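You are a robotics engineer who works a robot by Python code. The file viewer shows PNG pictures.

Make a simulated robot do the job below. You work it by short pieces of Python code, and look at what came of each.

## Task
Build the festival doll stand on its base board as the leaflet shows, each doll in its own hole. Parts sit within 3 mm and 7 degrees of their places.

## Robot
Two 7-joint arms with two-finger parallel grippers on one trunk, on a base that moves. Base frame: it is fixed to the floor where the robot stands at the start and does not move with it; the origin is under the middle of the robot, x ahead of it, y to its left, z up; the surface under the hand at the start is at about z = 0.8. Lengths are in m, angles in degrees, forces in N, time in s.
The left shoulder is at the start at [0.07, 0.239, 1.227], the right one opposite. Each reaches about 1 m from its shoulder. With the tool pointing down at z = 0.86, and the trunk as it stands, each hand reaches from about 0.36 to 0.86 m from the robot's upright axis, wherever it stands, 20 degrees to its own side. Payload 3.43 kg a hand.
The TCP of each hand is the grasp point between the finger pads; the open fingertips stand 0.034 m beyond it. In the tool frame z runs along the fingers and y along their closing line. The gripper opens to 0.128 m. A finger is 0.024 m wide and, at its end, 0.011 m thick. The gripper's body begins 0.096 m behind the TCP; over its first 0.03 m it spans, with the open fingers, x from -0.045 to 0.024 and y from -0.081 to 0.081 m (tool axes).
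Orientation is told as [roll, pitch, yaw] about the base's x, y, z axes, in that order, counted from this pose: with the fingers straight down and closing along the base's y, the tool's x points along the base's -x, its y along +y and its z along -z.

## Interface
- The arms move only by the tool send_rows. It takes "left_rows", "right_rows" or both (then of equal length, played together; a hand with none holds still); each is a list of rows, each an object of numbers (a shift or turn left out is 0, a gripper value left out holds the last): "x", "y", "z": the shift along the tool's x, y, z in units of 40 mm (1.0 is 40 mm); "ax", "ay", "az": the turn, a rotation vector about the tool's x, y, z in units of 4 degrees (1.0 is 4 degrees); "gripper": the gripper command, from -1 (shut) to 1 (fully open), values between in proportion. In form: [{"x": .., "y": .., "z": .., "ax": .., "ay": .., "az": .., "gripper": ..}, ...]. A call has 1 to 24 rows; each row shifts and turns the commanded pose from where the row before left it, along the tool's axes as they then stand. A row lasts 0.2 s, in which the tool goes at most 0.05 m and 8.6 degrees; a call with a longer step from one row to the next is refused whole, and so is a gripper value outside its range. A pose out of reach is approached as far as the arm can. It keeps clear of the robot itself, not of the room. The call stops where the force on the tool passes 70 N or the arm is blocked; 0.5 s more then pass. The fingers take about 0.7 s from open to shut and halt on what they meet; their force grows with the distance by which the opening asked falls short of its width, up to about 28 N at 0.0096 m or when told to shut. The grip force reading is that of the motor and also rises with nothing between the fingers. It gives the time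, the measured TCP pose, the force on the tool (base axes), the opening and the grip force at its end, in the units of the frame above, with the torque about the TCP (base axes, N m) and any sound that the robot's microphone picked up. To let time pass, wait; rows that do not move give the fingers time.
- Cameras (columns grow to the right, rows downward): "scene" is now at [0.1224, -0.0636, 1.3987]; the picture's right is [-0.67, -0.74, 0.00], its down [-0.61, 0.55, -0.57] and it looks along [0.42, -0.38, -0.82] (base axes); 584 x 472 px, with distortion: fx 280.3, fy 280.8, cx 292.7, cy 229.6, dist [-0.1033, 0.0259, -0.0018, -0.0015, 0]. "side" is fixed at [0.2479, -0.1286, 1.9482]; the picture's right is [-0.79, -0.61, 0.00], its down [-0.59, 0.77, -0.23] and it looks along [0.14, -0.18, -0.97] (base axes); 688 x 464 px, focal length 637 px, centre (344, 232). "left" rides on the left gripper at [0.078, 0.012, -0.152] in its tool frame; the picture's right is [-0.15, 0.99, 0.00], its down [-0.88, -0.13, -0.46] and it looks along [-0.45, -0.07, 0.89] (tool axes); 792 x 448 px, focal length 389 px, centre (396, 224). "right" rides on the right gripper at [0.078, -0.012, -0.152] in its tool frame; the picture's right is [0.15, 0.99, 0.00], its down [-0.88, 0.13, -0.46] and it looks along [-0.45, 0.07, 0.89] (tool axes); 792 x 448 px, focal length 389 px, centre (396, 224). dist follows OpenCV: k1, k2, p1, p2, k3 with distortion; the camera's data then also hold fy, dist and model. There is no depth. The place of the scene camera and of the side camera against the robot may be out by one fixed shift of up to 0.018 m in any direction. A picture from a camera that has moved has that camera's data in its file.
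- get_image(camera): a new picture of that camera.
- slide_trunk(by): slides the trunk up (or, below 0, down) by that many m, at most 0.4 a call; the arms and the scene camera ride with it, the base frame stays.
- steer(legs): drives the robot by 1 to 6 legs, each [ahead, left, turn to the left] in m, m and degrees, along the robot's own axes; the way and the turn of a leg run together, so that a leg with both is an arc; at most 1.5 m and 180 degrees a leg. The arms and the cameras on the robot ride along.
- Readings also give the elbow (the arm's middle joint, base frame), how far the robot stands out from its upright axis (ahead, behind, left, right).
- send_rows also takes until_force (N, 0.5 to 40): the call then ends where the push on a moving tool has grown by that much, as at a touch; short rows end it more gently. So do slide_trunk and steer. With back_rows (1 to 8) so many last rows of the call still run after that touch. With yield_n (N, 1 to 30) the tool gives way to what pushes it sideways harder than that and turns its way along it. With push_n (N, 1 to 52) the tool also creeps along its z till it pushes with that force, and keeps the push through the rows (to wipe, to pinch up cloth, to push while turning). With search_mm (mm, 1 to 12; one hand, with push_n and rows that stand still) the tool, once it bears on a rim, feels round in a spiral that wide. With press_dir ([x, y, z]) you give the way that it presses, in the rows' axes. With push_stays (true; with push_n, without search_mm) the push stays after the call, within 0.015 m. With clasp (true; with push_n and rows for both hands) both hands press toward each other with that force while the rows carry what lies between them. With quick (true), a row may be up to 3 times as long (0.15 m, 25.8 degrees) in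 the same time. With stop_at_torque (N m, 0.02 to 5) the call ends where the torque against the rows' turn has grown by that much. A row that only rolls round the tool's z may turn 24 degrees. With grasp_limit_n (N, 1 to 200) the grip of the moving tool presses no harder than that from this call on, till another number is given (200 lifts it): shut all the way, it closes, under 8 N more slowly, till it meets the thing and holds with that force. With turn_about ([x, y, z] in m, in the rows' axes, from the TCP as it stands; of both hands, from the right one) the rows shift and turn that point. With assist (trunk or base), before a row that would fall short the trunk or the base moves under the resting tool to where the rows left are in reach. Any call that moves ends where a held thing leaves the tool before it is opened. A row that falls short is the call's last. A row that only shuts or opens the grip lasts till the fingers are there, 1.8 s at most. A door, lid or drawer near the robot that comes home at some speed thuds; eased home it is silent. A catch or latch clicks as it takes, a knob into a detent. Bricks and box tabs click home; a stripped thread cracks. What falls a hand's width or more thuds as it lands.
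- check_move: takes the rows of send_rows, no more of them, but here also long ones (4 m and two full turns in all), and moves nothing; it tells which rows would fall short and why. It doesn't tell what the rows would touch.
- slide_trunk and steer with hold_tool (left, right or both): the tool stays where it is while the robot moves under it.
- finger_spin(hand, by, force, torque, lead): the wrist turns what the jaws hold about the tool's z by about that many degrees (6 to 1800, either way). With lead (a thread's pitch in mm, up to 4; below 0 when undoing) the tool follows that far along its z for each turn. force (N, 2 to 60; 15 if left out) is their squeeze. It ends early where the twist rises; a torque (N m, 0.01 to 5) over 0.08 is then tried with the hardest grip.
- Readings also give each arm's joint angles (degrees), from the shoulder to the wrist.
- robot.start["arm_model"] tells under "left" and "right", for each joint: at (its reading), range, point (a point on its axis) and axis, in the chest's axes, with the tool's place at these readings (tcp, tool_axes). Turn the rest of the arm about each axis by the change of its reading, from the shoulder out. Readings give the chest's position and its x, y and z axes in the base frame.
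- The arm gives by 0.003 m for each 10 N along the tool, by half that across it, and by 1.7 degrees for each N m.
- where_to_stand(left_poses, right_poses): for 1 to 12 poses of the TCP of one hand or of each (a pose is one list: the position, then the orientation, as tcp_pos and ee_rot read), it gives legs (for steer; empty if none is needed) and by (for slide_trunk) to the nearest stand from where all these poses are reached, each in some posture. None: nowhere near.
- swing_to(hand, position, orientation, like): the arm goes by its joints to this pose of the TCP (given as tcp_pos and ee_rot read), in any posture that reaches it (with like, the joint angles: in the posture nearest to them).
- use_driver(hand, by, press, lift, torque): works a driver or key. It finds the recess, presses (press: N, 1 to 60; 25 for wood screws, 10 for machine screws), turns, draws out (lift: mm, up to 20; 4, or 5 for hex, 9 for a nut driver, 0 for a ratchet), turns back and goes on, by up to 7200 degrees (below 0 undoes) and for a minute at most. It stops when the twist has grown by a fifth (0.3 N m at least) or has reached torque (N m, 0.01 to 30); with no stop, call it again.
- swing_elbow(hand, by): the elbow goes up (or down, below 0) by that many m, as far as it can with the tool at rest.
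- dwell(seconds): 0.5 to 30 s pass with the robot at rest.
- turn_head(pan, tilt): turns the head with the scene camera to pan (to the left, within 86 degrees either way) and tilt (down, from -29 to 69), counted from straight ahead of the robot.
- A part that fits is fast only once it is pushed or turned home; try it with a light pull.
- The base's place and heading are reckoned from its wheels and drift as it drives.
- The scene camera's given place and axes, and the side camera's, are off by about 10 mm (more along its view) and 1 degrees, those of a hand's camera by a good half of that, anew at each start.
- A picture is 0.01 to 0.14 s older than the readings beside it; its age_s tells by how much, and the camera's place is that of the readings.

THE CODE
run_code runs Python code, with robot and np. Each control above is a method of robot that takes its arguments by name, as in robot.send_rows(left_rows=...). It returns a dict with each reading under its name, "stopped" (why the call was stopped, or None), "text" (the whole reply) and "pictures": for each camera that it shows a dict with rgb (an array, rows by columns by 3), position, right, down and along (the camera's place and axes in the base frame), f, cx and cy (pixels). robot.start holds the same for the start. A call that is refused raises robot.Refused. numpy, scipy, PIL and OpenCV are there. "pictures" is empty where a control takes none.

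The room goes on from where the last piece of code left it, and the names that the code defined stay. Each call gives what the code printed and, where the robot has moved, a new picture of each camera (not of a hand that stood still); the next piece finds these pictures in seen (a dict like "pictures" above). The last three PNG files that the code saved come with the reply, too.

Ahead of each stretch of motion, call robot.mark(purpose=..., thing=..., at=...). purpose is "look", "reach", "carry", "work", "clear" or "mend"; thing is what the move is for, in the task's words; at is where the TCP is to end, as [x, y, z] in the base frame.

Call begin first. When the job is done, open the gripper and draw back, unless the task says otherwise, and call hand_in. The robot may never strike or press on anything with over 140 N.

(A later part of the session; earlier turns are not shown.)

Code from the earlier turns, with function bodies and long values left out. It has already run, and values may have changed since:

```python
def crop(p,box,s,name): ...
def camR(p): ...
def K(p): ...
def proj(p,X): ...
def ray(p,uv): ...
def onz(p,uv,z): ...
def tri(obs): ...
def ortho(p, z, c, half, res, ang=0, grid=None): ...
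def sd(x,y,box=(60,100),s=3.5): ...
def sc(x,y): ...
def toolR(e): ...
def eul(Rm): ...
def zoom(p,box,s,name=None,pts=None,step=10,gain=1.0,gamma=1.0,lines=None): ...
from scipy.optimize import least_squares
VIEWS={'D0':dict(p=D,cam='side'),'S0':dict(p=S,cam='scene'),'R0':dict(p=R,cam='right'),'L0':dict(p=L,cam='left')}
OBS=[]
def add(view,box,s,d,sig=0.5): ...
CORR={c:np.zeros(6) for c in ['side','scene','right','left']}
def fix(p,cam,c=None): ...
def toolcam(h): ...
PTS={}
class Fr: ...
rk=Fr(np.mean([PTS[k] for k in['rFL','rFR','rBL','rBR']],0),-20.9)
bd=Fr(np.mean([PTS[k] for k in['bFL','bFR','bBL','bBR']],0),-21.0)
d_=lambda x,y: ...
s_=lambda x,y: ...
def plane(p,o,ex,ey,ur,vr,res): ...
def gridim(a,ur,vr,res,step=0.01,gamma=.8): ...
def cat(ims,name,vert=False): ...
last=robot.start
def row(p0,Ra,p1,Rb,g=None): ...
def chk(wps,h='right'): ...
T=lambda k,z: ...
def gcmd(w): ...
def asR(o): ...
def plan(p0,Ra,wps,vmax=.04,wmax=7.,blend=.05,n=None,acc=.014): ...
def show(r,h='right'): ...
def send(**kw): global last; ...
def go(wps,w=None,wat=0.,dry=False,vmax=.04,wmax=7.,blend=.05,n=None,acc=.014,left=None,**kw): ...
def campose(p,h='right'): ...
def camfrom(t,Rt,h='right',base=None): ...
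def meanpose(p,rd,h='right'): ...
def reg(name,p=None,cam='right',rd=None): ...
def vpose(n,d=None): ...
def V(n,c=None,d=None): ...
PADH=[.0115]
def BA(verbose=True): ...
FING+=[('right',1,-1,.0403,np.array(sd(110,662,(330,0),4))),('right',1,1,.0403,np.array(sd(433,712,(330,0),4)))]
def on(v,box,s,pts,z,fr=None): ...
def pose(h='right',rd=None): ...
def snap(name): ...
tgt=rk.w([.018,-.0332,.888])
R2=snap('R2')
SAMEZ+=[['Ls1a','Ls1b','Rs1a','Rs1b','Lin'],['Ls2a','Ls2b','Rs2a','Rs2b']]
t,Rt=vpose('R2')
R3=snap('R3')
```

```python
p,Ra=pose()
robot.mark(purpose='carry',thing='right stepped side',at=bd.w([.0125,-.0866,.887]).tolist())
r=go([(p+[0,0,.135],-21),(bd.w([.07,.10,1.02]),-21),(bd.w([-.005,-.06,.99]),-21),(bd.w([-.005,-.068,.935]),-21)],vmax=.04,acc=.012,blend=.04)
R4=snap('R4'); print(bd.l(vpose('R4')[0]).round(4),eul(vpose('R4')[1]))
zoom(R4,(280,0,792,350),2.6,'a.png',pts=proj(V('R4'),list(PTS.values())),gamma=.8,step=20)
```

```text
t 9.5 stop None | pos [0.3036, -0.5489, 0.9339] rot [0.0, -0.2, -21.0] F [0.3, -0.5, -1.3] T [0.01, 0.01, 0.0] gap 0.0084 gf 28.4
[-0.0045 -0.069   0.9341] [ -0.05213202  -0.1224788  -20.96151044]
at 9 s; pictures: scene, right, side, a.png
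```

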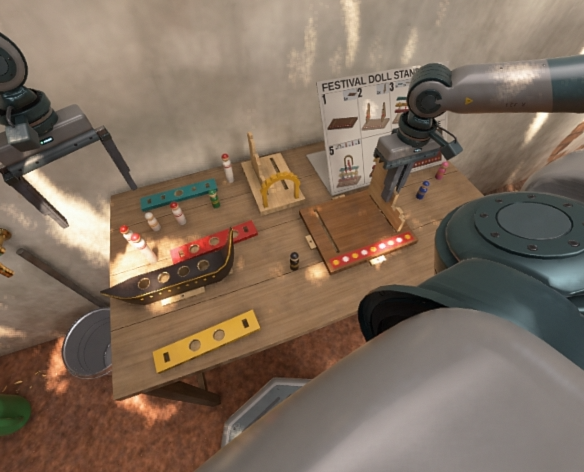

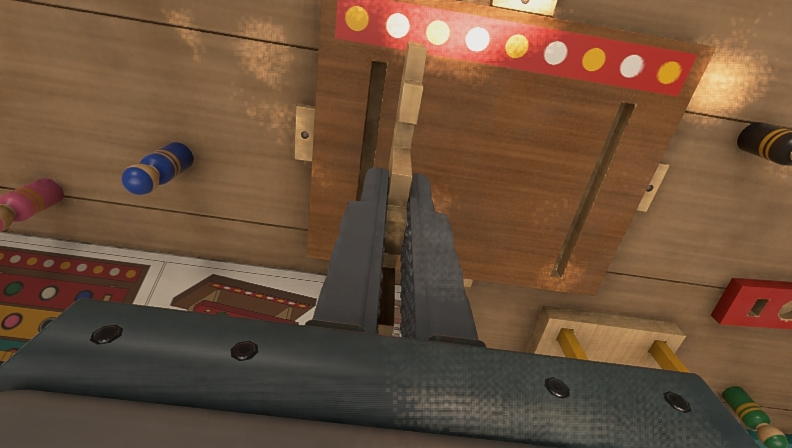

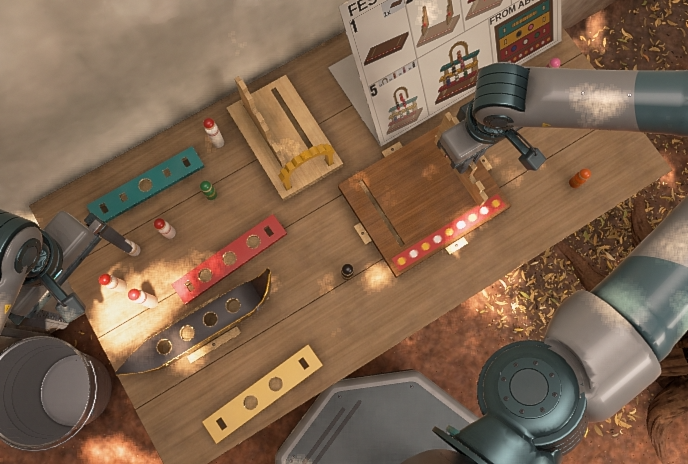

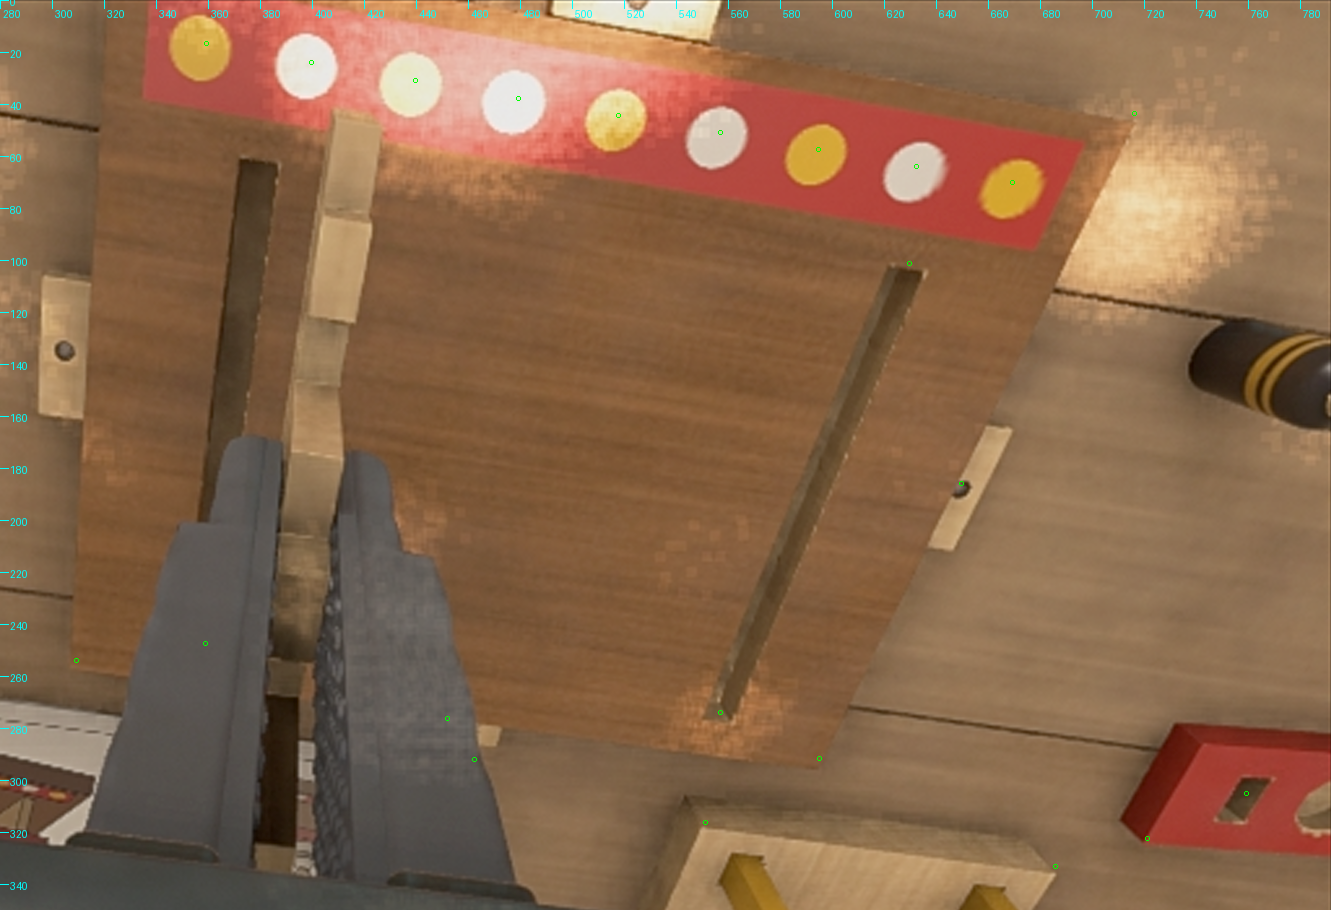

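```python
import inspect
add('R4',(280,0),2.6,dict(d9=(200,48),d8=(306,66),d7=(411,84),d6=(514,102),d5=(616,120),d4=(717,138),d3=(816,155),d2=(915,172),d1=(1011,189),scR=(64,350),scL=(961,488),bFL=(1133,121),bBL=(818,768),bBR=(70,667),sLf=(909,269),sLb=(718,718),sRf=(259,160),rFR=(705,826),rFL=(1055,874),rsR=(1244,799),redBR=(1146,843)),.5)
add('D0',(330,110),6,dict(scR=(921,302),sRf=(906,526)),.4)
SAMEZ[0].append('sRf'); SAMEZ[4].append('scR')
SIGP=.0008
def BA(verbose=True):
    names=[k for k in dict.fromkeys(o[1] for o in OBS) if sum(o[1]==k for o in OBS)>=2]
    for k in names:
        if k not in PTS: PTS[k]=tri([(V(v),uv) for v,n,uv,s in OBS if n==k])[0]
    cams=list(CORR); ix={k:i for i,k in enumerate(names)}
    byv={v:[o for o in OBS if o[0]==v and o[1] in ix] for v in VIEWS}; byv={v:o for v,o in byv.items() if o}
    hv=[v for v in byv if 'tp' in VIEWS[v]]; n0=25+6*len(hv)
    pre={v:([ix[o[1]] for o in os_],np.array([o[2] for o in os_]),np.array([o[3] for o in os_])[:,None]) for v,os_ in byv.items()}
    cache={}
    def res(x,show=False):
        C={c:x[6*i:6*i+6] for i,c in enumerate(cams)}; X=x[n0:].reshape(-1,3); r=[]
        Dv={v:x[25+6*i:31+6*i] for i,v in enumerate(hv)}
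        for v,os_ in byv.items():
            key=(v,C[VIEWS[v]['cam']].tobytes(),Dv[v].tobytes() if v in Dv else 0)
            if key not in cache: cache[key]=V(v,C[VIEWS[v]['cam']],Dv.get(v))
            e=proj(cache[key],X[pre[v][0]])-pre[v][1]
            if show: print(v,'rms',np.sqrt((e**2).mean()).round(2),[(o[1],ee.round(1).tolist()) for o,ee in zip(os_,e) if np.abs(ee).max()>1.0], (np.r_[Dv[v][:3]*1000,np.degrees(Dv[v][3:])].round(2).tolist() if v in Dv else ''))
            r.append((e/pre[v][2]).ravel())
        for v in hv: r+=[Dv[v][:3]/SIGP,Dv[v][3:]/.002]
        for c in cams:
            sp,sr=(.014,.015) if c in('side','scene') else (.003,.008)
            r+= [C[c][:3]/sp,C[c][3:]/sr]
        key=('f',C['right'].tobytes(),x[24])
        if key not in cache: cache[key]=np.array([proj(fix(toolcam(h),h,C[h]),[sx*x[24],sy*g/2,.034])[0]-uv for h,sx,sy,g,uv in FING])
        r.append(cache[key].ravel())
        if show: print('finger',cache[key].round(1).tolist())
        for grp in SAMEZ:
            z=X[[ix[k] for k in grp if k in ix],2]
            if len(z): r.append((z-z.mean())/.0004)
        return np.concatenate(r)
    x0=np.r_[np.concatenate([CORR[c] for c in cams]),PADH[0],np.concatenate([VIEWS[v]['d'] for v in hv]),np.array([PTS[k] for k in names]).ravel()]
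    s=least_squares(res,x0,loss='soft_l1',f_scale=2,x_scale=.001,max_nfev=25)
    for i,c in enumerate(cams): CORR[c]=s.x[6*i:6*i+6]
    for i,v in enumerate(hv): VIEWS[v]['d']=s.x[25+6*i:31+6*i]
    PADH[0]=s.x[24]
    for k in names: PTS[k]=s.x[n0:].reshape(-1,3)[ix[k]]
    if verbose:
        res(s.x,True); print('pad half',s.x[24])
        for c in cams: print(c,(CORR[c][:3]*1000).round(1),np.degrees(CORR[c][3:]).round(2))
BA()
for k in ['d1','d5','d9','sLb','sLf','sRb','sRf','bFL','bBL','bBR','rhM','leafL']: print(k,bd.l(PTS[k]).round(4))
for k in ['Rt1','Rt2','Rt3','Ls1a','Ls2a','k1']: print(k,rk.l(PTS[k]).round(4))
zoom(R4,(350,30,450,190),7,'a.png',gamma=.7)
zoom(R4,(540,85,650,295),5,'b.png',gamma=.7)
```

```text
D0 rms 0.26 [] 
S0 rms 0.21 [] 
R0 rms 0.23 [] [-0.15, -0.58, 0.65, 0.0, -0.05, -0.02]
L0 rms 0.27 [] [0.03, -0.17, -0.33, 0.02, 0.01, -0.01]
R1 rms 0.27 [] [-0.06, 0.14, -0.67, -0.06, 0.03, 0.04]
R2 rms 0.2 [] [0.37, 0.2, 0.94, 0.05, -0.04, -0.04]
R4 rms 0.19 [] [-0.19, 0.46, -0.47, 0.01, 0.05, 0.04]
finger [[-0.3, -0.4], [-0.1, 0.5], [-0.4, 0.5], [-0.1, -0.3], [1.8, 0.4], [-0.7, -0.6]]
pad half 0.011464584645394056
side [ 3.5 -7.1 11.7] [ 0.55 -0.13 -0.24]
scene [ 8.8 -8.1  3.4] [-0.55  0.26  0.04]
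right [ 1.6 -0.1 -2.3] [0.42 0.09 0.42]
left [-2.5 -1.5  6.5] [-0.42 -0.02 -0.34]
d1 [-0.0806  0.0998  0.8153]
d5 [-0.0806 -0.0028  0.8153]
d9 [-0.0806 -0.105   0.8153]
sLb [0.0857 0.0824 0.8152]
sLf [-0.0582  0.0827  0.8154]
sRb [ 0.0857 -0.0869  0.8153]
sRf [-0.0582 -0.0879  0.8153]
bFL [-0.0999  0.1217  0.8151]
bBL [0.0991 0.1217 0.8153]
bBR [ 0.0986 -0.1272  0.8154]
rhM [0.0855 0.3594 0.8119]
leafL [0.1257 0.0114 0.8037]
Rt1 [-0.0295 -0.033   0.8583]
Rt2 [ 0.0181 -0.0333  0.8992]
Rt3 [ 0.0652 -0.0339  0.9402]
Ls1a [-0.0527  0.0214  0.8493]
Ls2a [-0.0047  0.0219  0.886 ]
k1 [-0.0536 -0.038   0.816 ]
at 9 s; pictures: a.png, b.png
```

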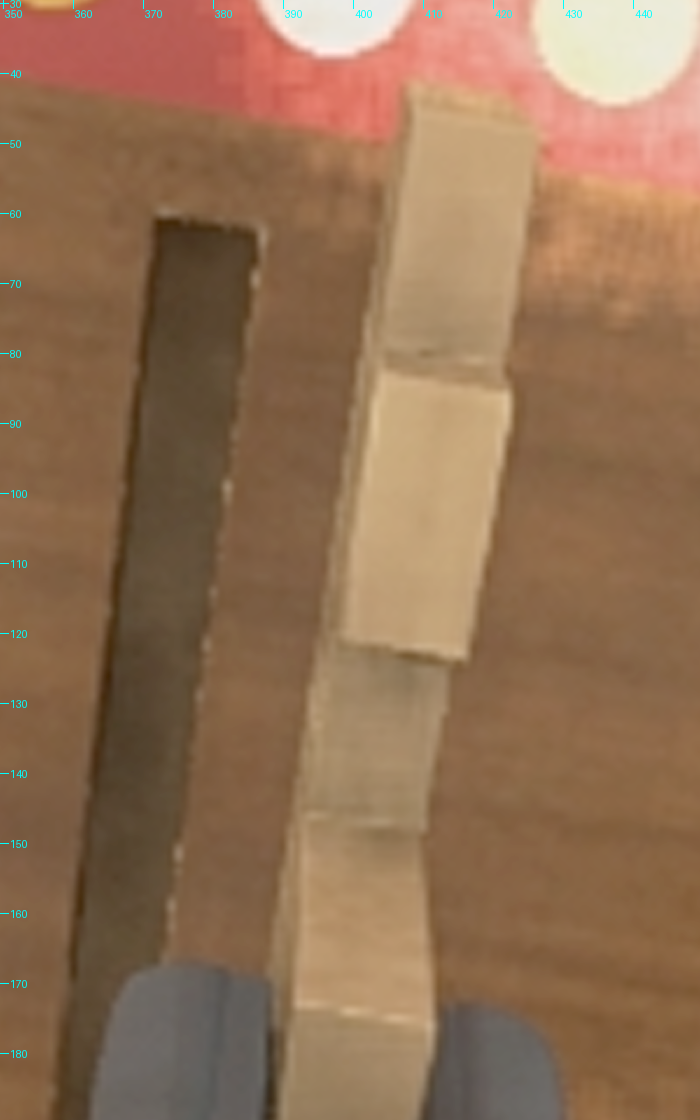

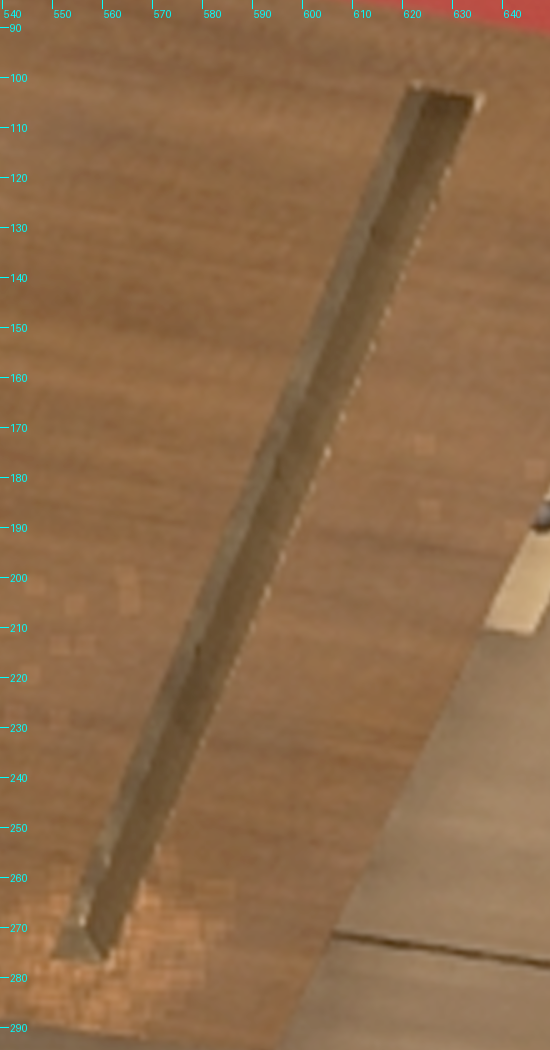

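```python
def TC(): return fix(toolcam('right'),'right')
def intool(box,s,pts,z): return onz(TC(),[sd(x,y,box,s) for x,y in pts],z)
t2,Rt2=vpose('R2')
for k in ['Rs1a','Rs1b','Rt1','Rs2a','Rs2b','Rt2','Rt3']: print(k,(Rt2.T@(PTS[k]-t2)).round(4))
print(intool((350,30),7,[(415,107),(538,125)],.0385).round(4))
print(intool((350,30),7,[(411,85),(515,99)],.083).round(4))
print(intool((350,30),7,[(375,369),(513,388),(467,661),(340,642)],.0295).round(4))
print(intool((350,30),7,[(296,1004),(437,1024)],.0017).round(4))
zb=PTS['d5'][2]
print(on('R4',(350,30),7,[(153,215),(262,228),(172,912),(55,1100)],zb,bd).round(4))
print(on('R4',(540,85),5,[(409,88),(480,97),(109,962),(52,957)],zb,bd).round(4))
t,Rt=vpose('R4'); print(bd.l(t),eul(Rt))
d=np.array([bd.l(PTS['d%d'%i]) for i in range(1,10)]); print(np.degrees(np.polyfit(d[:,1],d[:,0],1)[0]))
```

```text
Rs1a [ 0.07   -0.0051  0.0383]
Rs1b [0.0704 0.0033 0.0383]
Rt1 [ 0.0466 -0.0007  0.0293]
Rs2a [ 0.0221 -0.0053  0.0016]
Rs2b [0.0222 0.0032 0.0015]
Rt2 [-0.0011 -0.001  -0.0114]
Rt3 [-0.0482 -0.0014 -0.0524]
[[ 0.0698 -0.0043  0.0385]
 [ 0.07    0.0037  0.0385]]
[[ 0.0693 -0.0034  0.083 ]
 [ 0.0695  0.0049  0.083 ]]
[[ 0.0549 -0.0046  0.0295]
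 [ 0.0551  0.0043  0.0295]
 [ 0.0375  0.0045  0.0295]
 [ 0.0374 -0.0041  0.0295]]
[[ 0.0219 -0.0044  0.0017]
 [ 0.0219  0.0042  0.0017]]
[[-0.0581 -0.093   0.8153]
 [-0.0585 -0.0829  0.8153]
 [ 0.0081 -0.0828  0.8153]
 [ 0.0309 -0.0925  0.8153]]
[[-0.0579  0.0773  0.8153]
 [-0.0583  0.0873  0.8153]
 [ 0.086   0.0873  0.8153]
 [ 0.0866  0.0774  0.8153]]
[-0.00480091 -0.06867938  0.93360401] [ -0.0606104   -0.07228441 -20.92405268]
0.026245722367482176
at 9 s; pictures: none, as the robot has not moved
```

```python
def go(wps,w=None,wat=0.,dry=False,vmax=.04,wmax=7.,blend=.05,n=None,acc=.014,left=None,frm=None,**kw):
    p,Ra=pose() if frm is None else (vpose(frm) if isinstance(frm,str) else frm)
    rows,tt=plan(p,Ra,wps,vmax,wmax,blend,n,acc)
    if w is not None:
        for r_,t in zip(rows,tt):
            if t>=wat: r_['gripper']=gcmd(w)
    assert len(rows)<=24,len(rows)
    a=dict(right_rows=rows)
    if left is not None:
        pl,Rl=pose('left'); lr,_=plan(pl,Rl,left,n=len(rows)); assert len(lr)==len(rows); a['left_rows']=lr
    c=robot.check_move(**a)['text']
    if dry or 'every row is in reach' not in c: print(len(rows),c); return None
    return send(**a,**kw)
r=go([(bd.w([.0128,-.0882,.9055]),-21.0)],vmax=.015,acc=.006,frm='R4')
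R5=snap('R5'); print(bd.l(vpose('R5')[0]).round(4),eul(vpose('R5')[1]))
zoom(R5,(280,0,792,350),2.6,'a.png',pts=proj(V('R5'),list(PTS.values())),gamma=.8,step=20)
zoom(R5,(360,20,460,180),7,'b.png',gamma=.7)
```

```text
t 10.9 stop None | pos [0.3142, -0.571, 0.9039] rot [-0.1, -0.1, -21.0] F [0.8, -0.1, -0.3] T [0.03, 0.0, 0.0] gap 0.0084 gf 28.3
[ 0.0131 -0.0867  0.9048] [ -0.11885429  -0.07613376 -20.94829028]
at 11 s; pictures: scene, right, side, a.png, b.png
```

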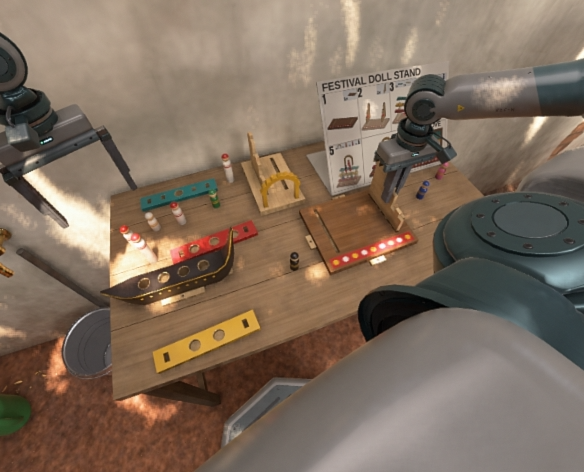

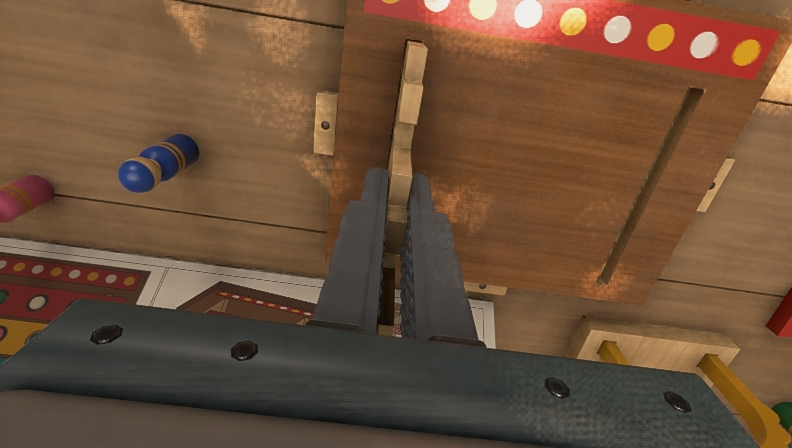

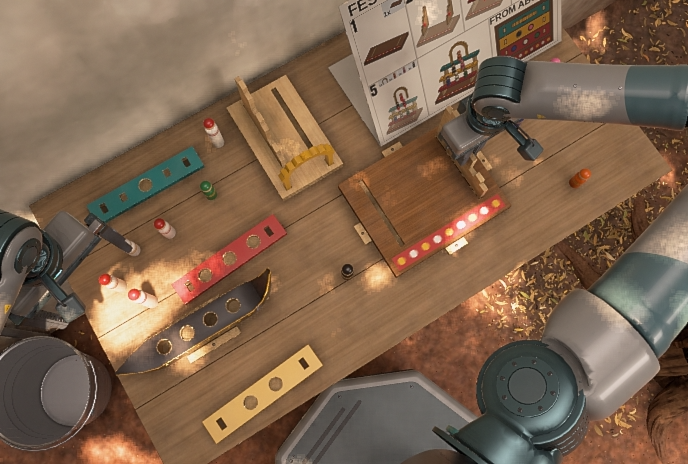

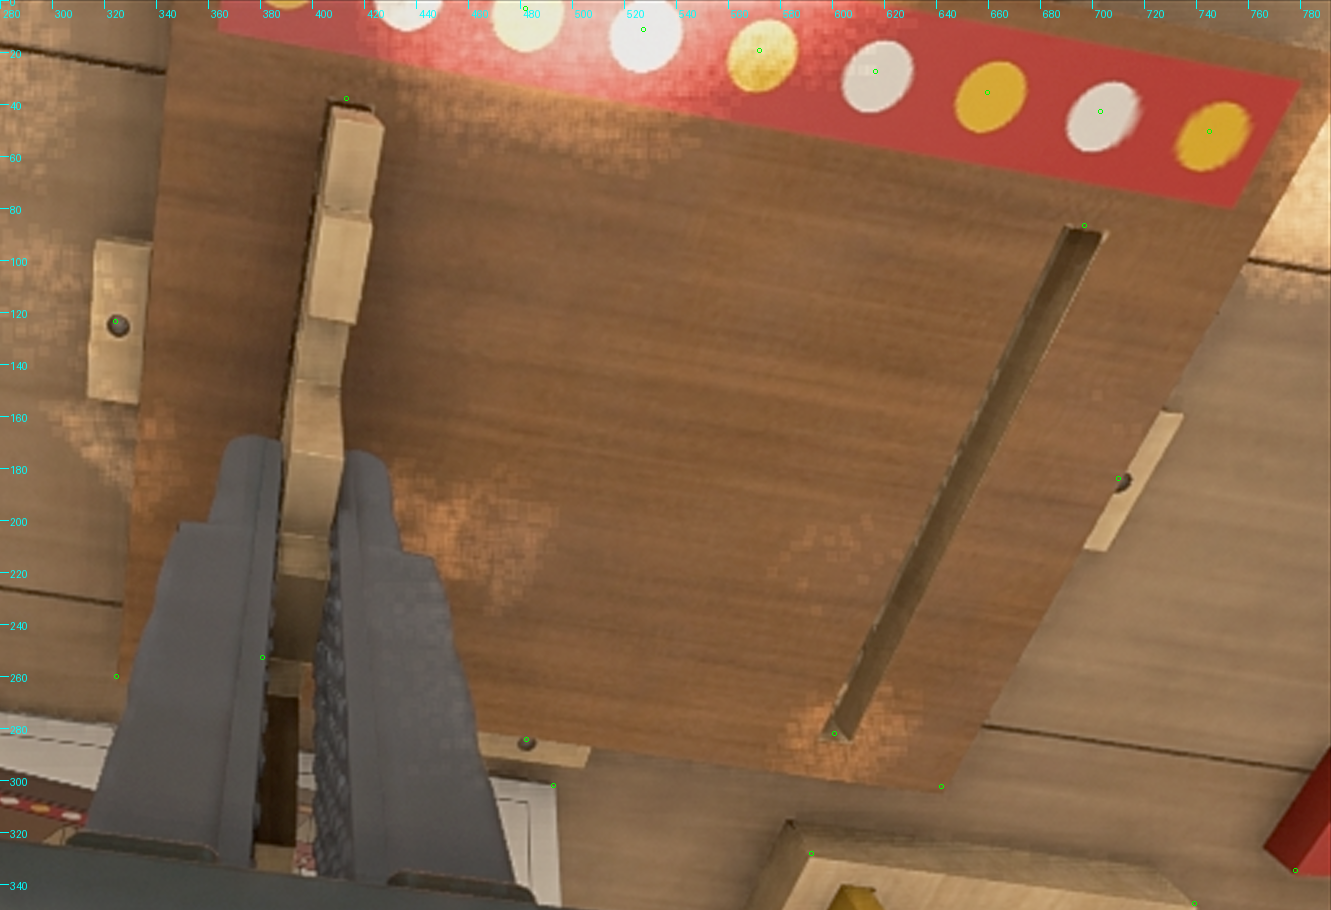

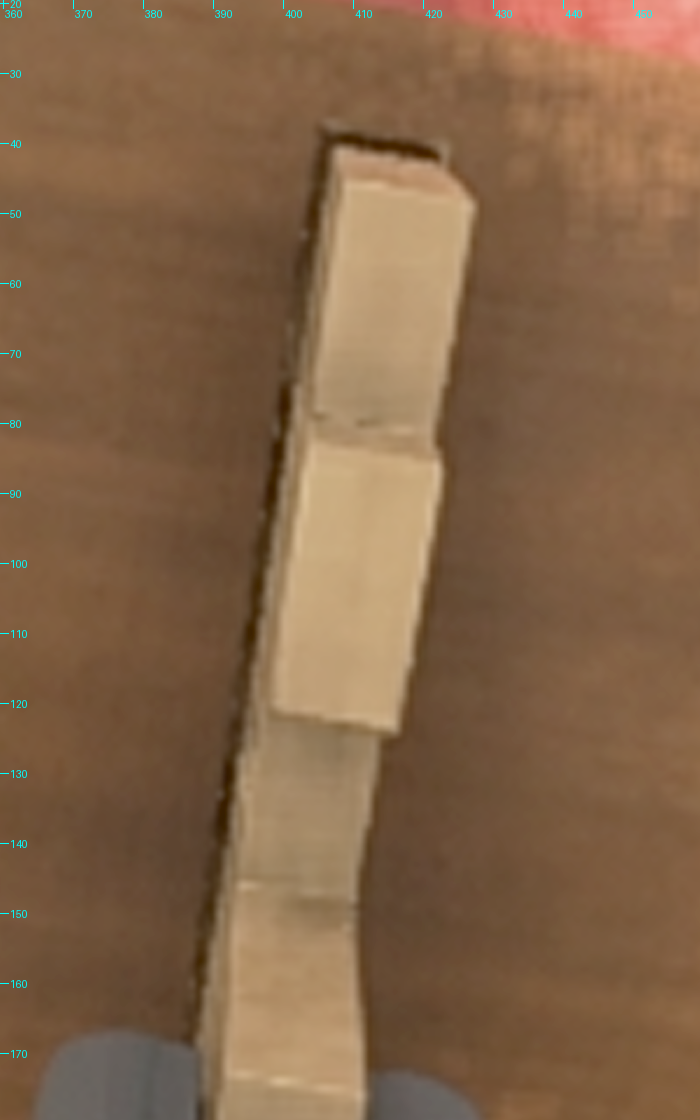

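```python
add('R5',(280,0),2.6,dict(d5=(762,55),d4=(877,76),d3=(990,96),d2=(1102,117),d1=(1213,136),scR=(118,325),sLf=(1086,229),sLb=(836,739),scB=(526,742),bBL=(941,793),leafL=(556,786),rFR=(811,857)),.5)
add('R5',(360,20),7,dict(sRf=(386,137)),.5)
def down(dz,dx=0,dy=0,force=8,step=.004):
    n=int(np.ceil(dz/step)); rows=[dict(z=dz/n/.04) for _ in range(n)]
    rows[0].update(x=dx/.04,y=dy/.04)
    return send(right_rows=rows,until_force=force)
r=down(.022,dy=-.0003)
print(r['text'])
R6=snap('R6'); print(bd.l(vpose('R6')[0]).round(4),eul(vpose('R6')[1]))
zoom(R6,(360,10,460,170),7,'b.png',gamma=.7)
```

```text
t 12.7 stop stopped in row 6 (right hand): the force on the tool changed by as much as was asked; the commanded pose now lies on the row's line, as far along as the tool got | pos [0.313, -0.5729, 0.8883] rot [0.0, -0.2, -21.0] F [-0.9, -0.3, 1.2] T [0.04, -0.03, -0.02] gap 0.0084 gf 28.0
time: 12.7
left_tcp_pos: [0.6265, -0.0235, 1.0411]
left_ee_rot: [0.0, 0.1, 0.0]
left_wrist_force: [0.5, 0.1, -0.9]
left_torque: [0.01, -0.02, -0.01]
left_finger_gap: 0.1282
left_finger_force: 0.0
left_joint angles: [89.1, 10.8, -81.0, 84.5, -91.8, 98.7, -106.6]
left_elbow: [0.4947, 0.2894, 1.2294]
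right_tcp_pos: [0.313, -0.5729, 0.8883]
right_ee_rot: [0.0, -0.2, -21.0]
right_wrist_force: [-0.9, -0.3, 1.2]
right_torque: [0.04, -0.03, -0.02]
right_finger_gap: 0.0084
right_finger_force: 28.0
right_joint angles: [61.0, 103.0, -85.5, 124.7, -99.1, 66.6, -135.1]
right_elbow: [0.0129, -0.6614, 1.2652]
right joints allow a turn about the tool's z of: [300.0, -30.0]
trunk travel left (down, up): [-0.71, 0.23]
robot x, y, heading: [-0.0004, -0.0008, -0.0]
stands out: [0.675, 0.299, 0.357, 0.735]
chest position: [0.0035, -0.0024, 1.2292]
chest axes: [[1.0, 0.0, -0.0029], [0.0, 1.0, 0.0021], [0.0029, -0.0021, 1.0]]
head pan, tilt: [-42.0, 55.2]
stopped in row 6 (right hand): the force on the tool changed by as much as was asked; the commanded pose now lies on the row's line, as far along as the tool got
[ 0.0135 -0.0884  0.8885] [ 2.04861962e-02 -1.60157792e-01 -2.10040920e+01]
at 13 s; pictures: scene, right, side, b.png
```

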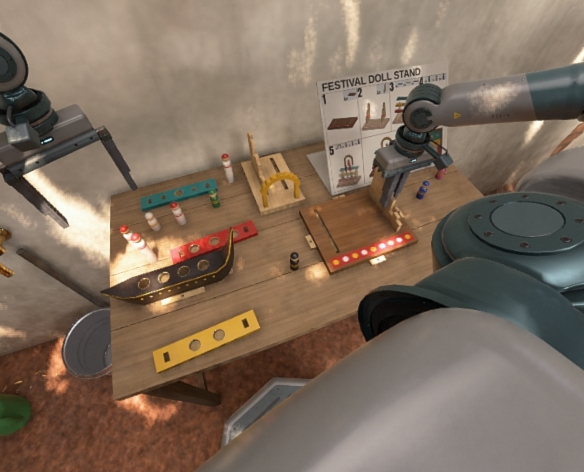

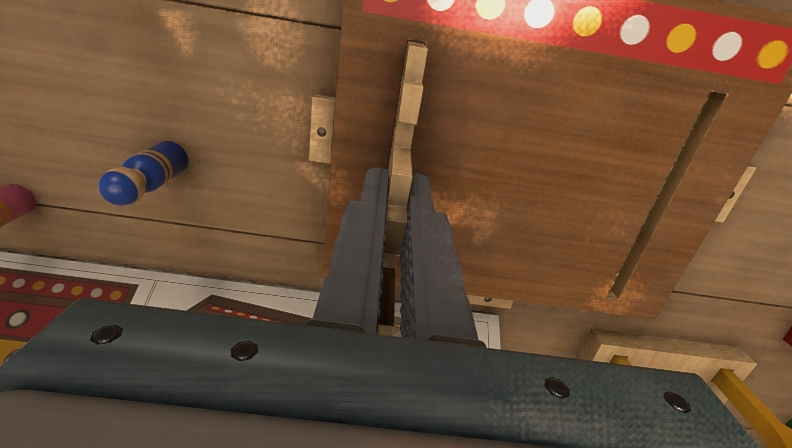

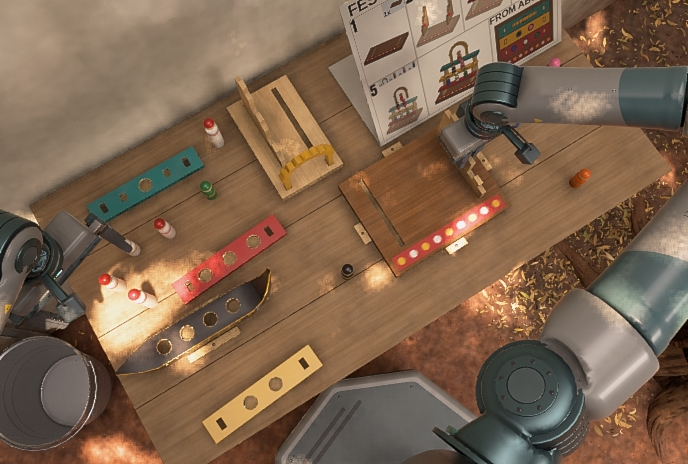

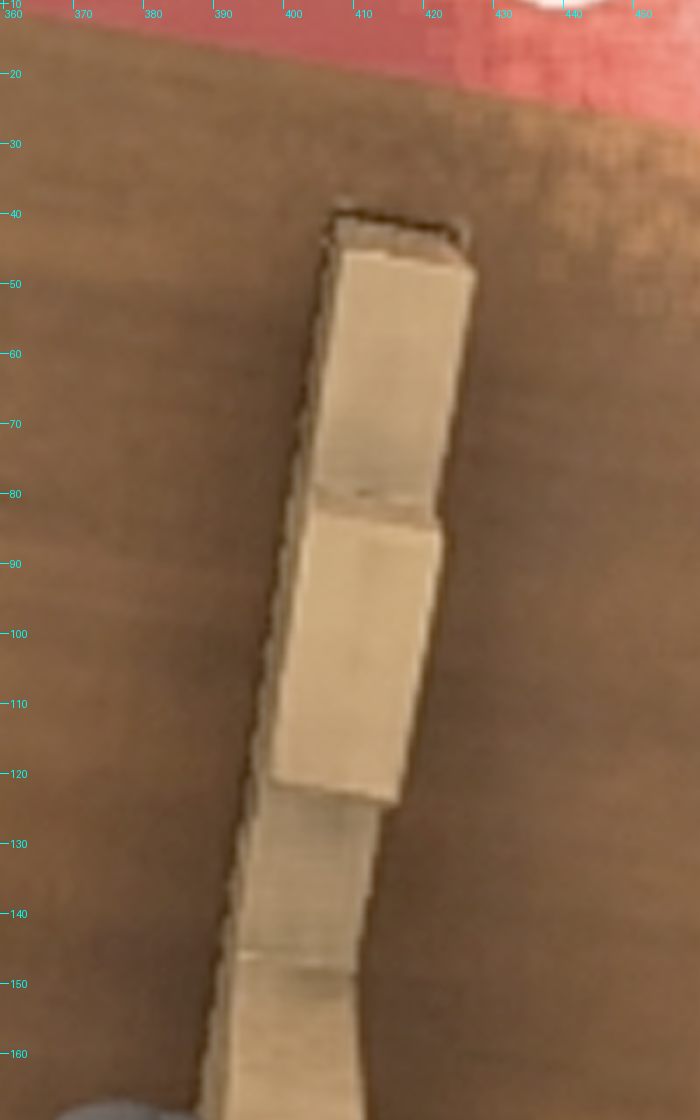

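```python
p,Ra=pose()
robot.mark(purpose='clear',thing='right stepped side',at=(p+[0,0,.12]).tolist())
r=send(right_rows=[dict(gripper=gcmd(.04))])
tgt=rk.w([.0185,.0261,.8885])
robot.mark(purpose='reach',thing='left stepped side',at=tgt.tolist())
r=go([(p+[0,0,.135],-21),(bd.w([.08,.10,1.03]),-21),(tgt+[0,0,.135],-21.1),(tgt,-21.1)],vmax=.04,acc=.012,blend=.04)
R7=snap('R7'); print(rk.l(vpose('R7')[0]).round(4),eul(vpose('R7')[1]))
zoom(R7,(260,0,520,350),3.5,'a.png',pts=proj(V('R7'),list(PTS.values())),gamma=.8)
```

```text
t 13.3 stop None | pos [0.3125, -0.5725, 0.8879] rot [0.0, -0.2, -21.0] F [0.4, 0.3, 0.0] T [0.0, 0.03, 0.02] gap 0.0397 gf 0.0
t 17.6 stop None | pos [0.6383, -0.4038, 0.8871] rot [0.3, 0.0, -21.1] F [0.3, -0.5, 0.3] T [0.02, -0.02, -0.02] gap 0.0397 gf 0.1
[0.0202 0.0252 0.8876] [  0.22956564   0.07843585 -21.05021831]
at 18 s; pictures: scene, right, side, a.png
```

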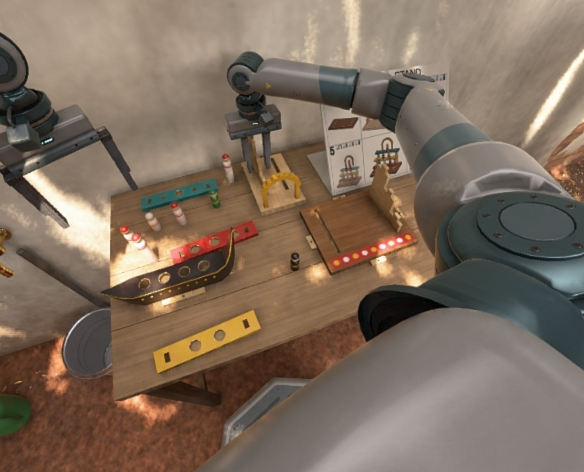

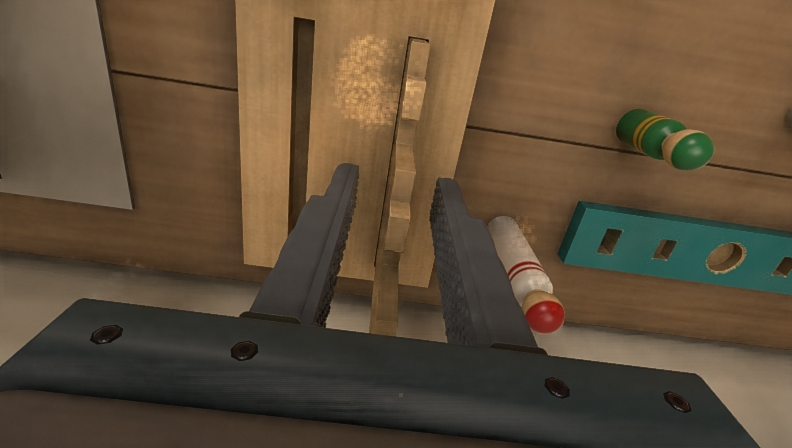

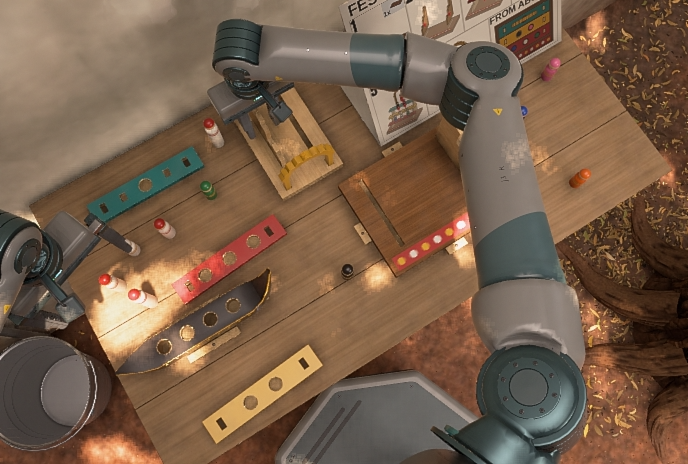

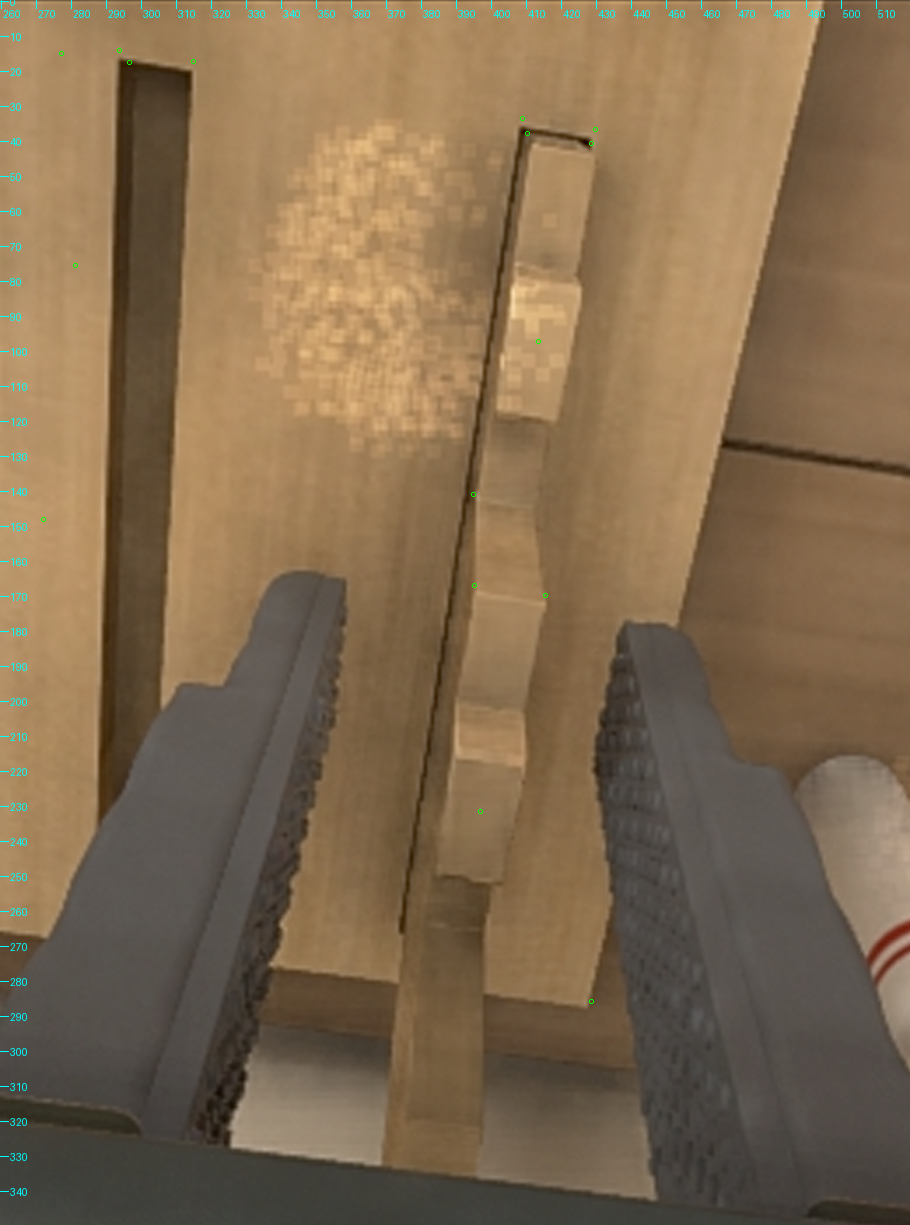

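```python
add('R7',(260,0),3.5,dict(k1=(119,59),k2=(193,70),k3=(521,126),k4=(593,138),Lt1=(539,350),Lt2=(481,820),Ls1a=(530,141),Ls1b=(594,150),Ls2a=(478,591),Ls2b=(546,601),rBL=(588,1006)),.5)
add('R7',(0,0),1,dict(rBR=(244.3,264.3),tsR=(608.7,241.7),tqR=(665,250),thM=(726,258),green=(690,149.5)),.8)
BA()
t,Rt=vpose('R7'); 
for k in ['Ls1a','Ls1b','Lt1','Lt2']: print(k,(Rt.T@(PTS[k]-t)).round(4))
r=send(right_rows=[dict(y=.001/.04,gripper=-1),dict(gripper=-1),dict(gripper=-1)])
assert .006<r['right_finger_gap']<.01
p=t+Rt@[0,.001,0]
sl=(PTS['sLf']+PTS['sLb'])/2; print(bd.l(sl),bd.l(PTS['sLf']))
tgt=bd.w([bd.l(sl)[0]+.0007,bd.l(sl)[1]-.0004,PTS['d5'][2]+.093])
robot.mark(purpose='carry',thing='left stepped side',at=(tgt-[0,0,.02]).tolist())
r=go([(p+[0,0,.135],-21),(tgt+[0,0,.115],-21),(tgt,-21)],vmax=.04,acc=.011,blend=.035,frm=(p,Rt))
R8=snap('R8'); print(bd.l(vpose('R8')[0]).round(4),eul(vpose('R8')[1]))
zoom(R8,(0,0,520,350),2.6,'a.png',pts=proj(V('R8'),list(PTS.values())),gamma=.8,step=20)
zoom(R8,(360,10,460,170),7,'b.png',gamma=.7)
```

```text
D0 rms 0.26 [] 
S0 rms 0.22 [] 
R0 rms 0.25 [] [0.01, -0.46, 0.63, 0.01, -0.08, -0.02]
L0 rms 0.26 [] [0.03, -0.18, -0.34, 0.02, 0.01, -0.01]
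R1 rms 0.33 [] [0.27, 0.13, -0.49, -0.09, 0.01, 0.02]
R2 rms 0.21 [] [0.57, 0.04, 1.0, 0.03, -0.09, -0.05]
R4 rms 0.21 [] [0.08, 0.56, -0.49, 0.01, 0.02, 0.02]
R5 rms 0.21 [] [-0.4, -0.17, -0.2, -0.05, 0.05, 0.06]
R7 rms 0.37 [('tsR', [1.3, -0.3])] [-0.57, 0.15, 0.06, 0.09, 0.06, -0.01]
finger [[-0.3, -0.4], [-0.0, 0.5], [-0.3, 0.5], [-0.1, -0.4], [1.8, 0.4], [-0.8, -0.6]]
pad half 0.011462518944978151
side [ 3.9 -5.8 12. ] [ 0.47 -0.09 -0.27]
scene [ 8.4 -8.   3.8] [-0.57  0.25  0.02]
right [ 1.9 -0.1 -2.3] [0.41 0.16 0.42]
left [-2.6 -1.5  6.8] [-0.37 -0.01 -0.35]
Ls1a [ 0.0718 -0.0036  0.0405]
Ls1b [0.0719 0.0048 0.0405]
Lt1 [0.0481 0.0013 0.0302]
Lt2 [ 0.0004  0.0012 -0.0111]
t 18.8 stop None | pos [0.6386, -0.4033, 0.887] rot [0.2, 0.1, -21.7] F [0.8, -0.1, -0.1] T [-0.01, 0.01, 0.02] gap 0.0087 gf 28.0
[0.01415557 0.08261028 0.8153089 ] [-0.05787192  0.08268181  0.8153635 ]
t 22.3 stop None | pos [0.3773, -0.4138, 0.9085] rot [-0.1, 0.1, -21.1] F [0.0, -0.5, -0.3] T [0.03, 0.01, -0.04] gap 0.0087 gf 28.1
[0.0149 0.0837 0.9082] [ -0.05670632   0.17939206 -21.07277869]
at 22 s; pictures: scene, right, side, a.png, b.png
```

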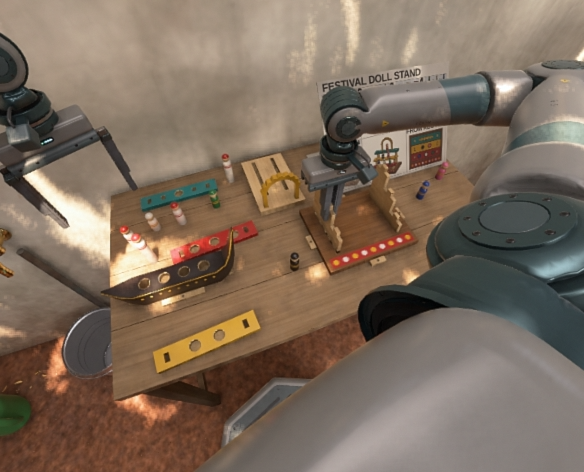

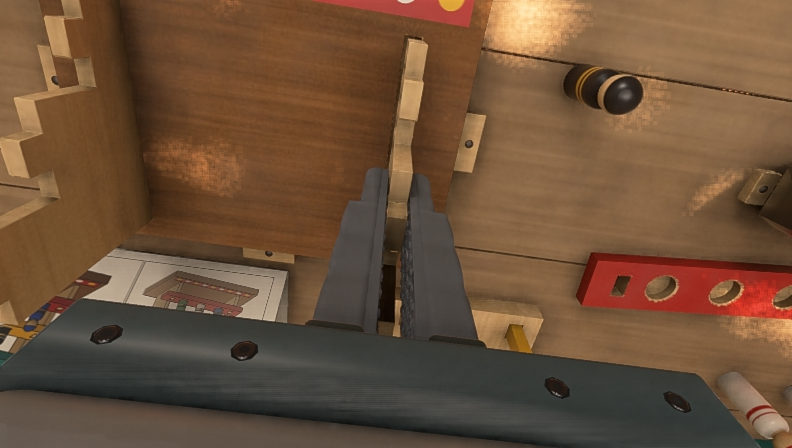

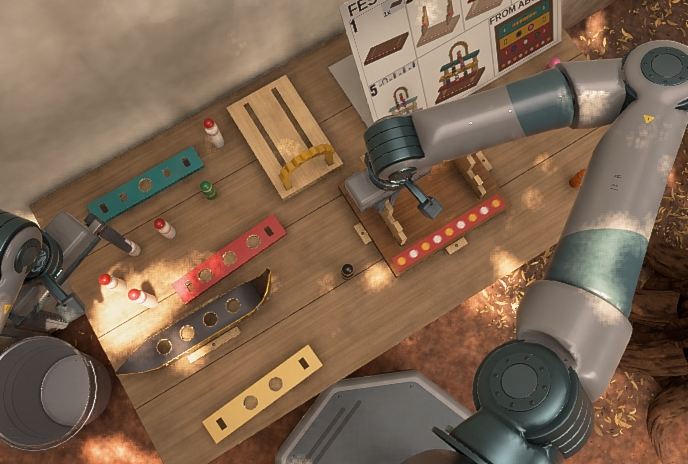

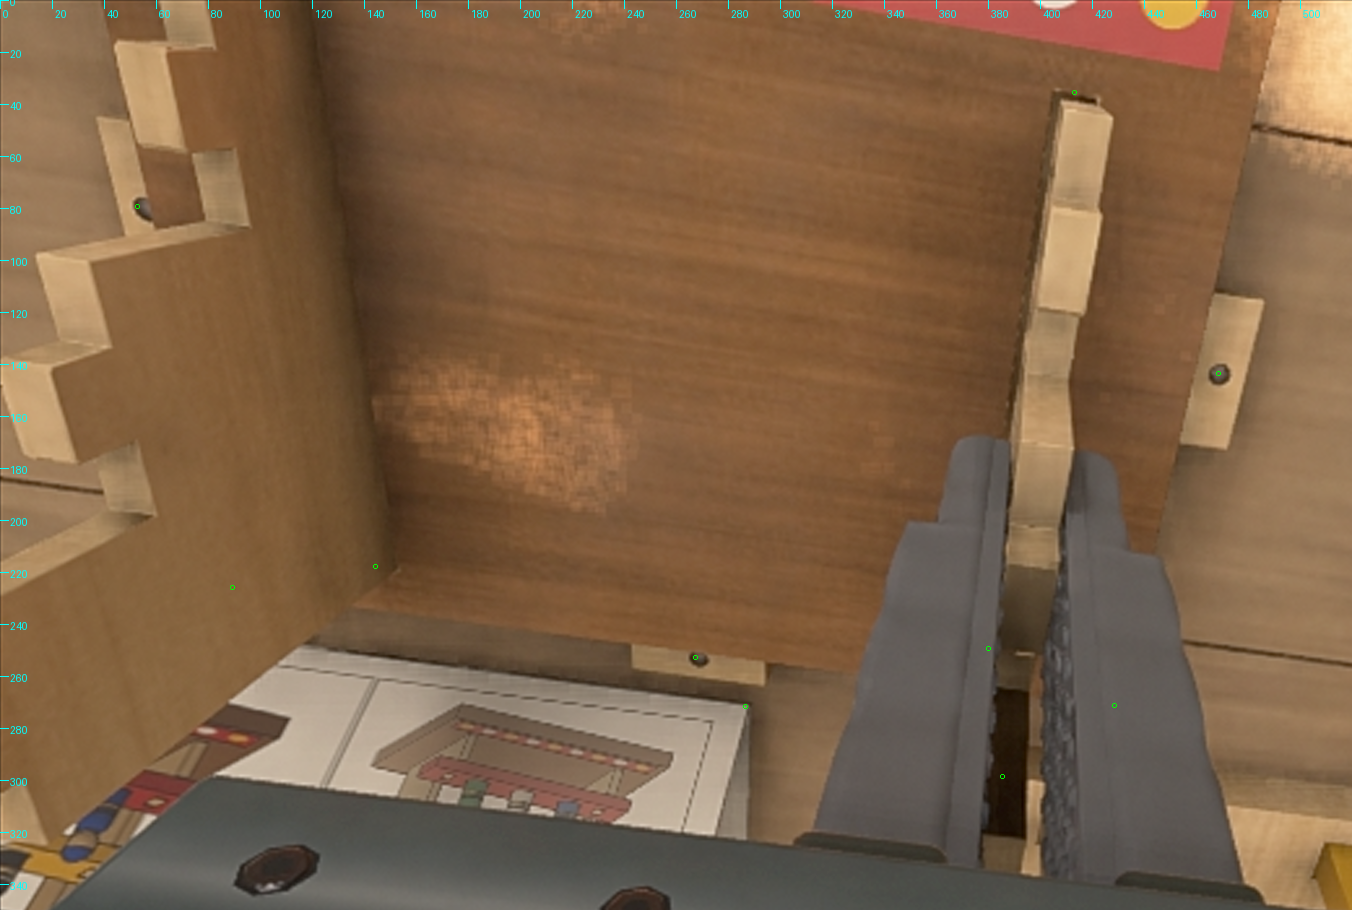

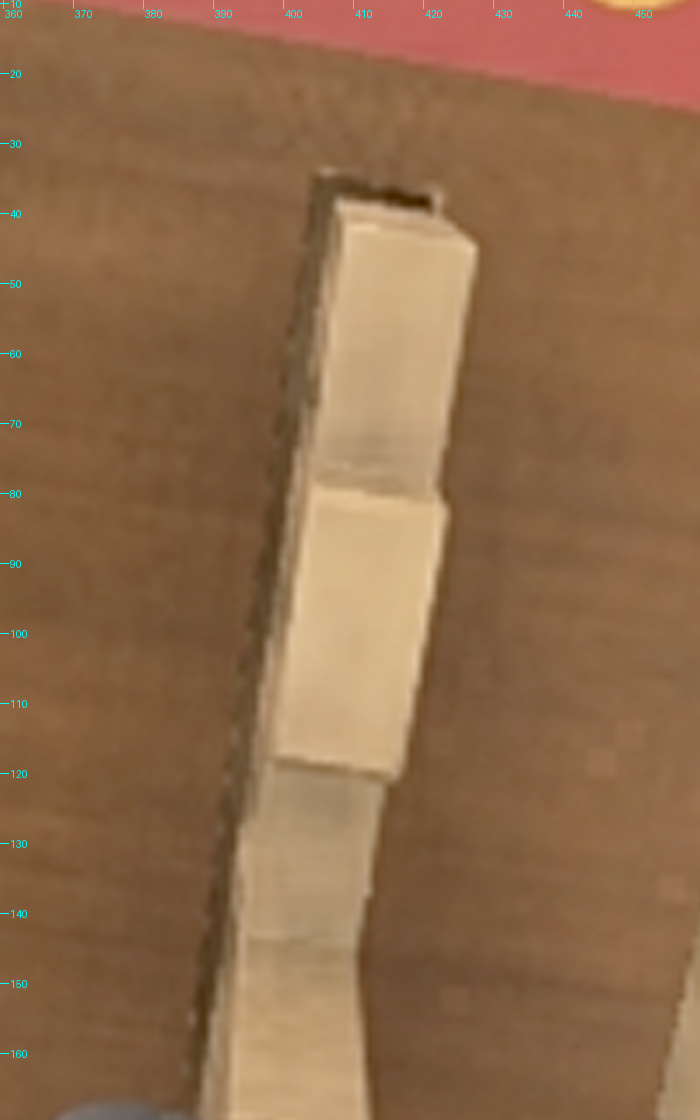

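```python
r=down(.026,dx=.0008,dy=-.0012)
R9=snap('R9'); print(bd.l(vpose('R9')[0]).round(4),eul(vpose('R9')[1]))
zoom(R9,(360,10,460,170),7,'b.png',gamma=.7)
```

```text
t 24.6 stop stopped in row 7 (right hand): the force on the tool changed by as much as was asked; the commanded pose now lies on the row's line, as far along as the tool got | pos [0.3748, -0.4134, 0.8888] rot [-0.1, 0.0, -21.1] F [-0.3, -0.1, 0.3] T [-0.01, -0.05, 0.01] gap 0.0087 gf 27.8
[0.0127 0.0826 0.8885] [ -0.10520175   0.11859835 -21.04797269]
at 25 s; pictures: scene, right, side, b.png
```

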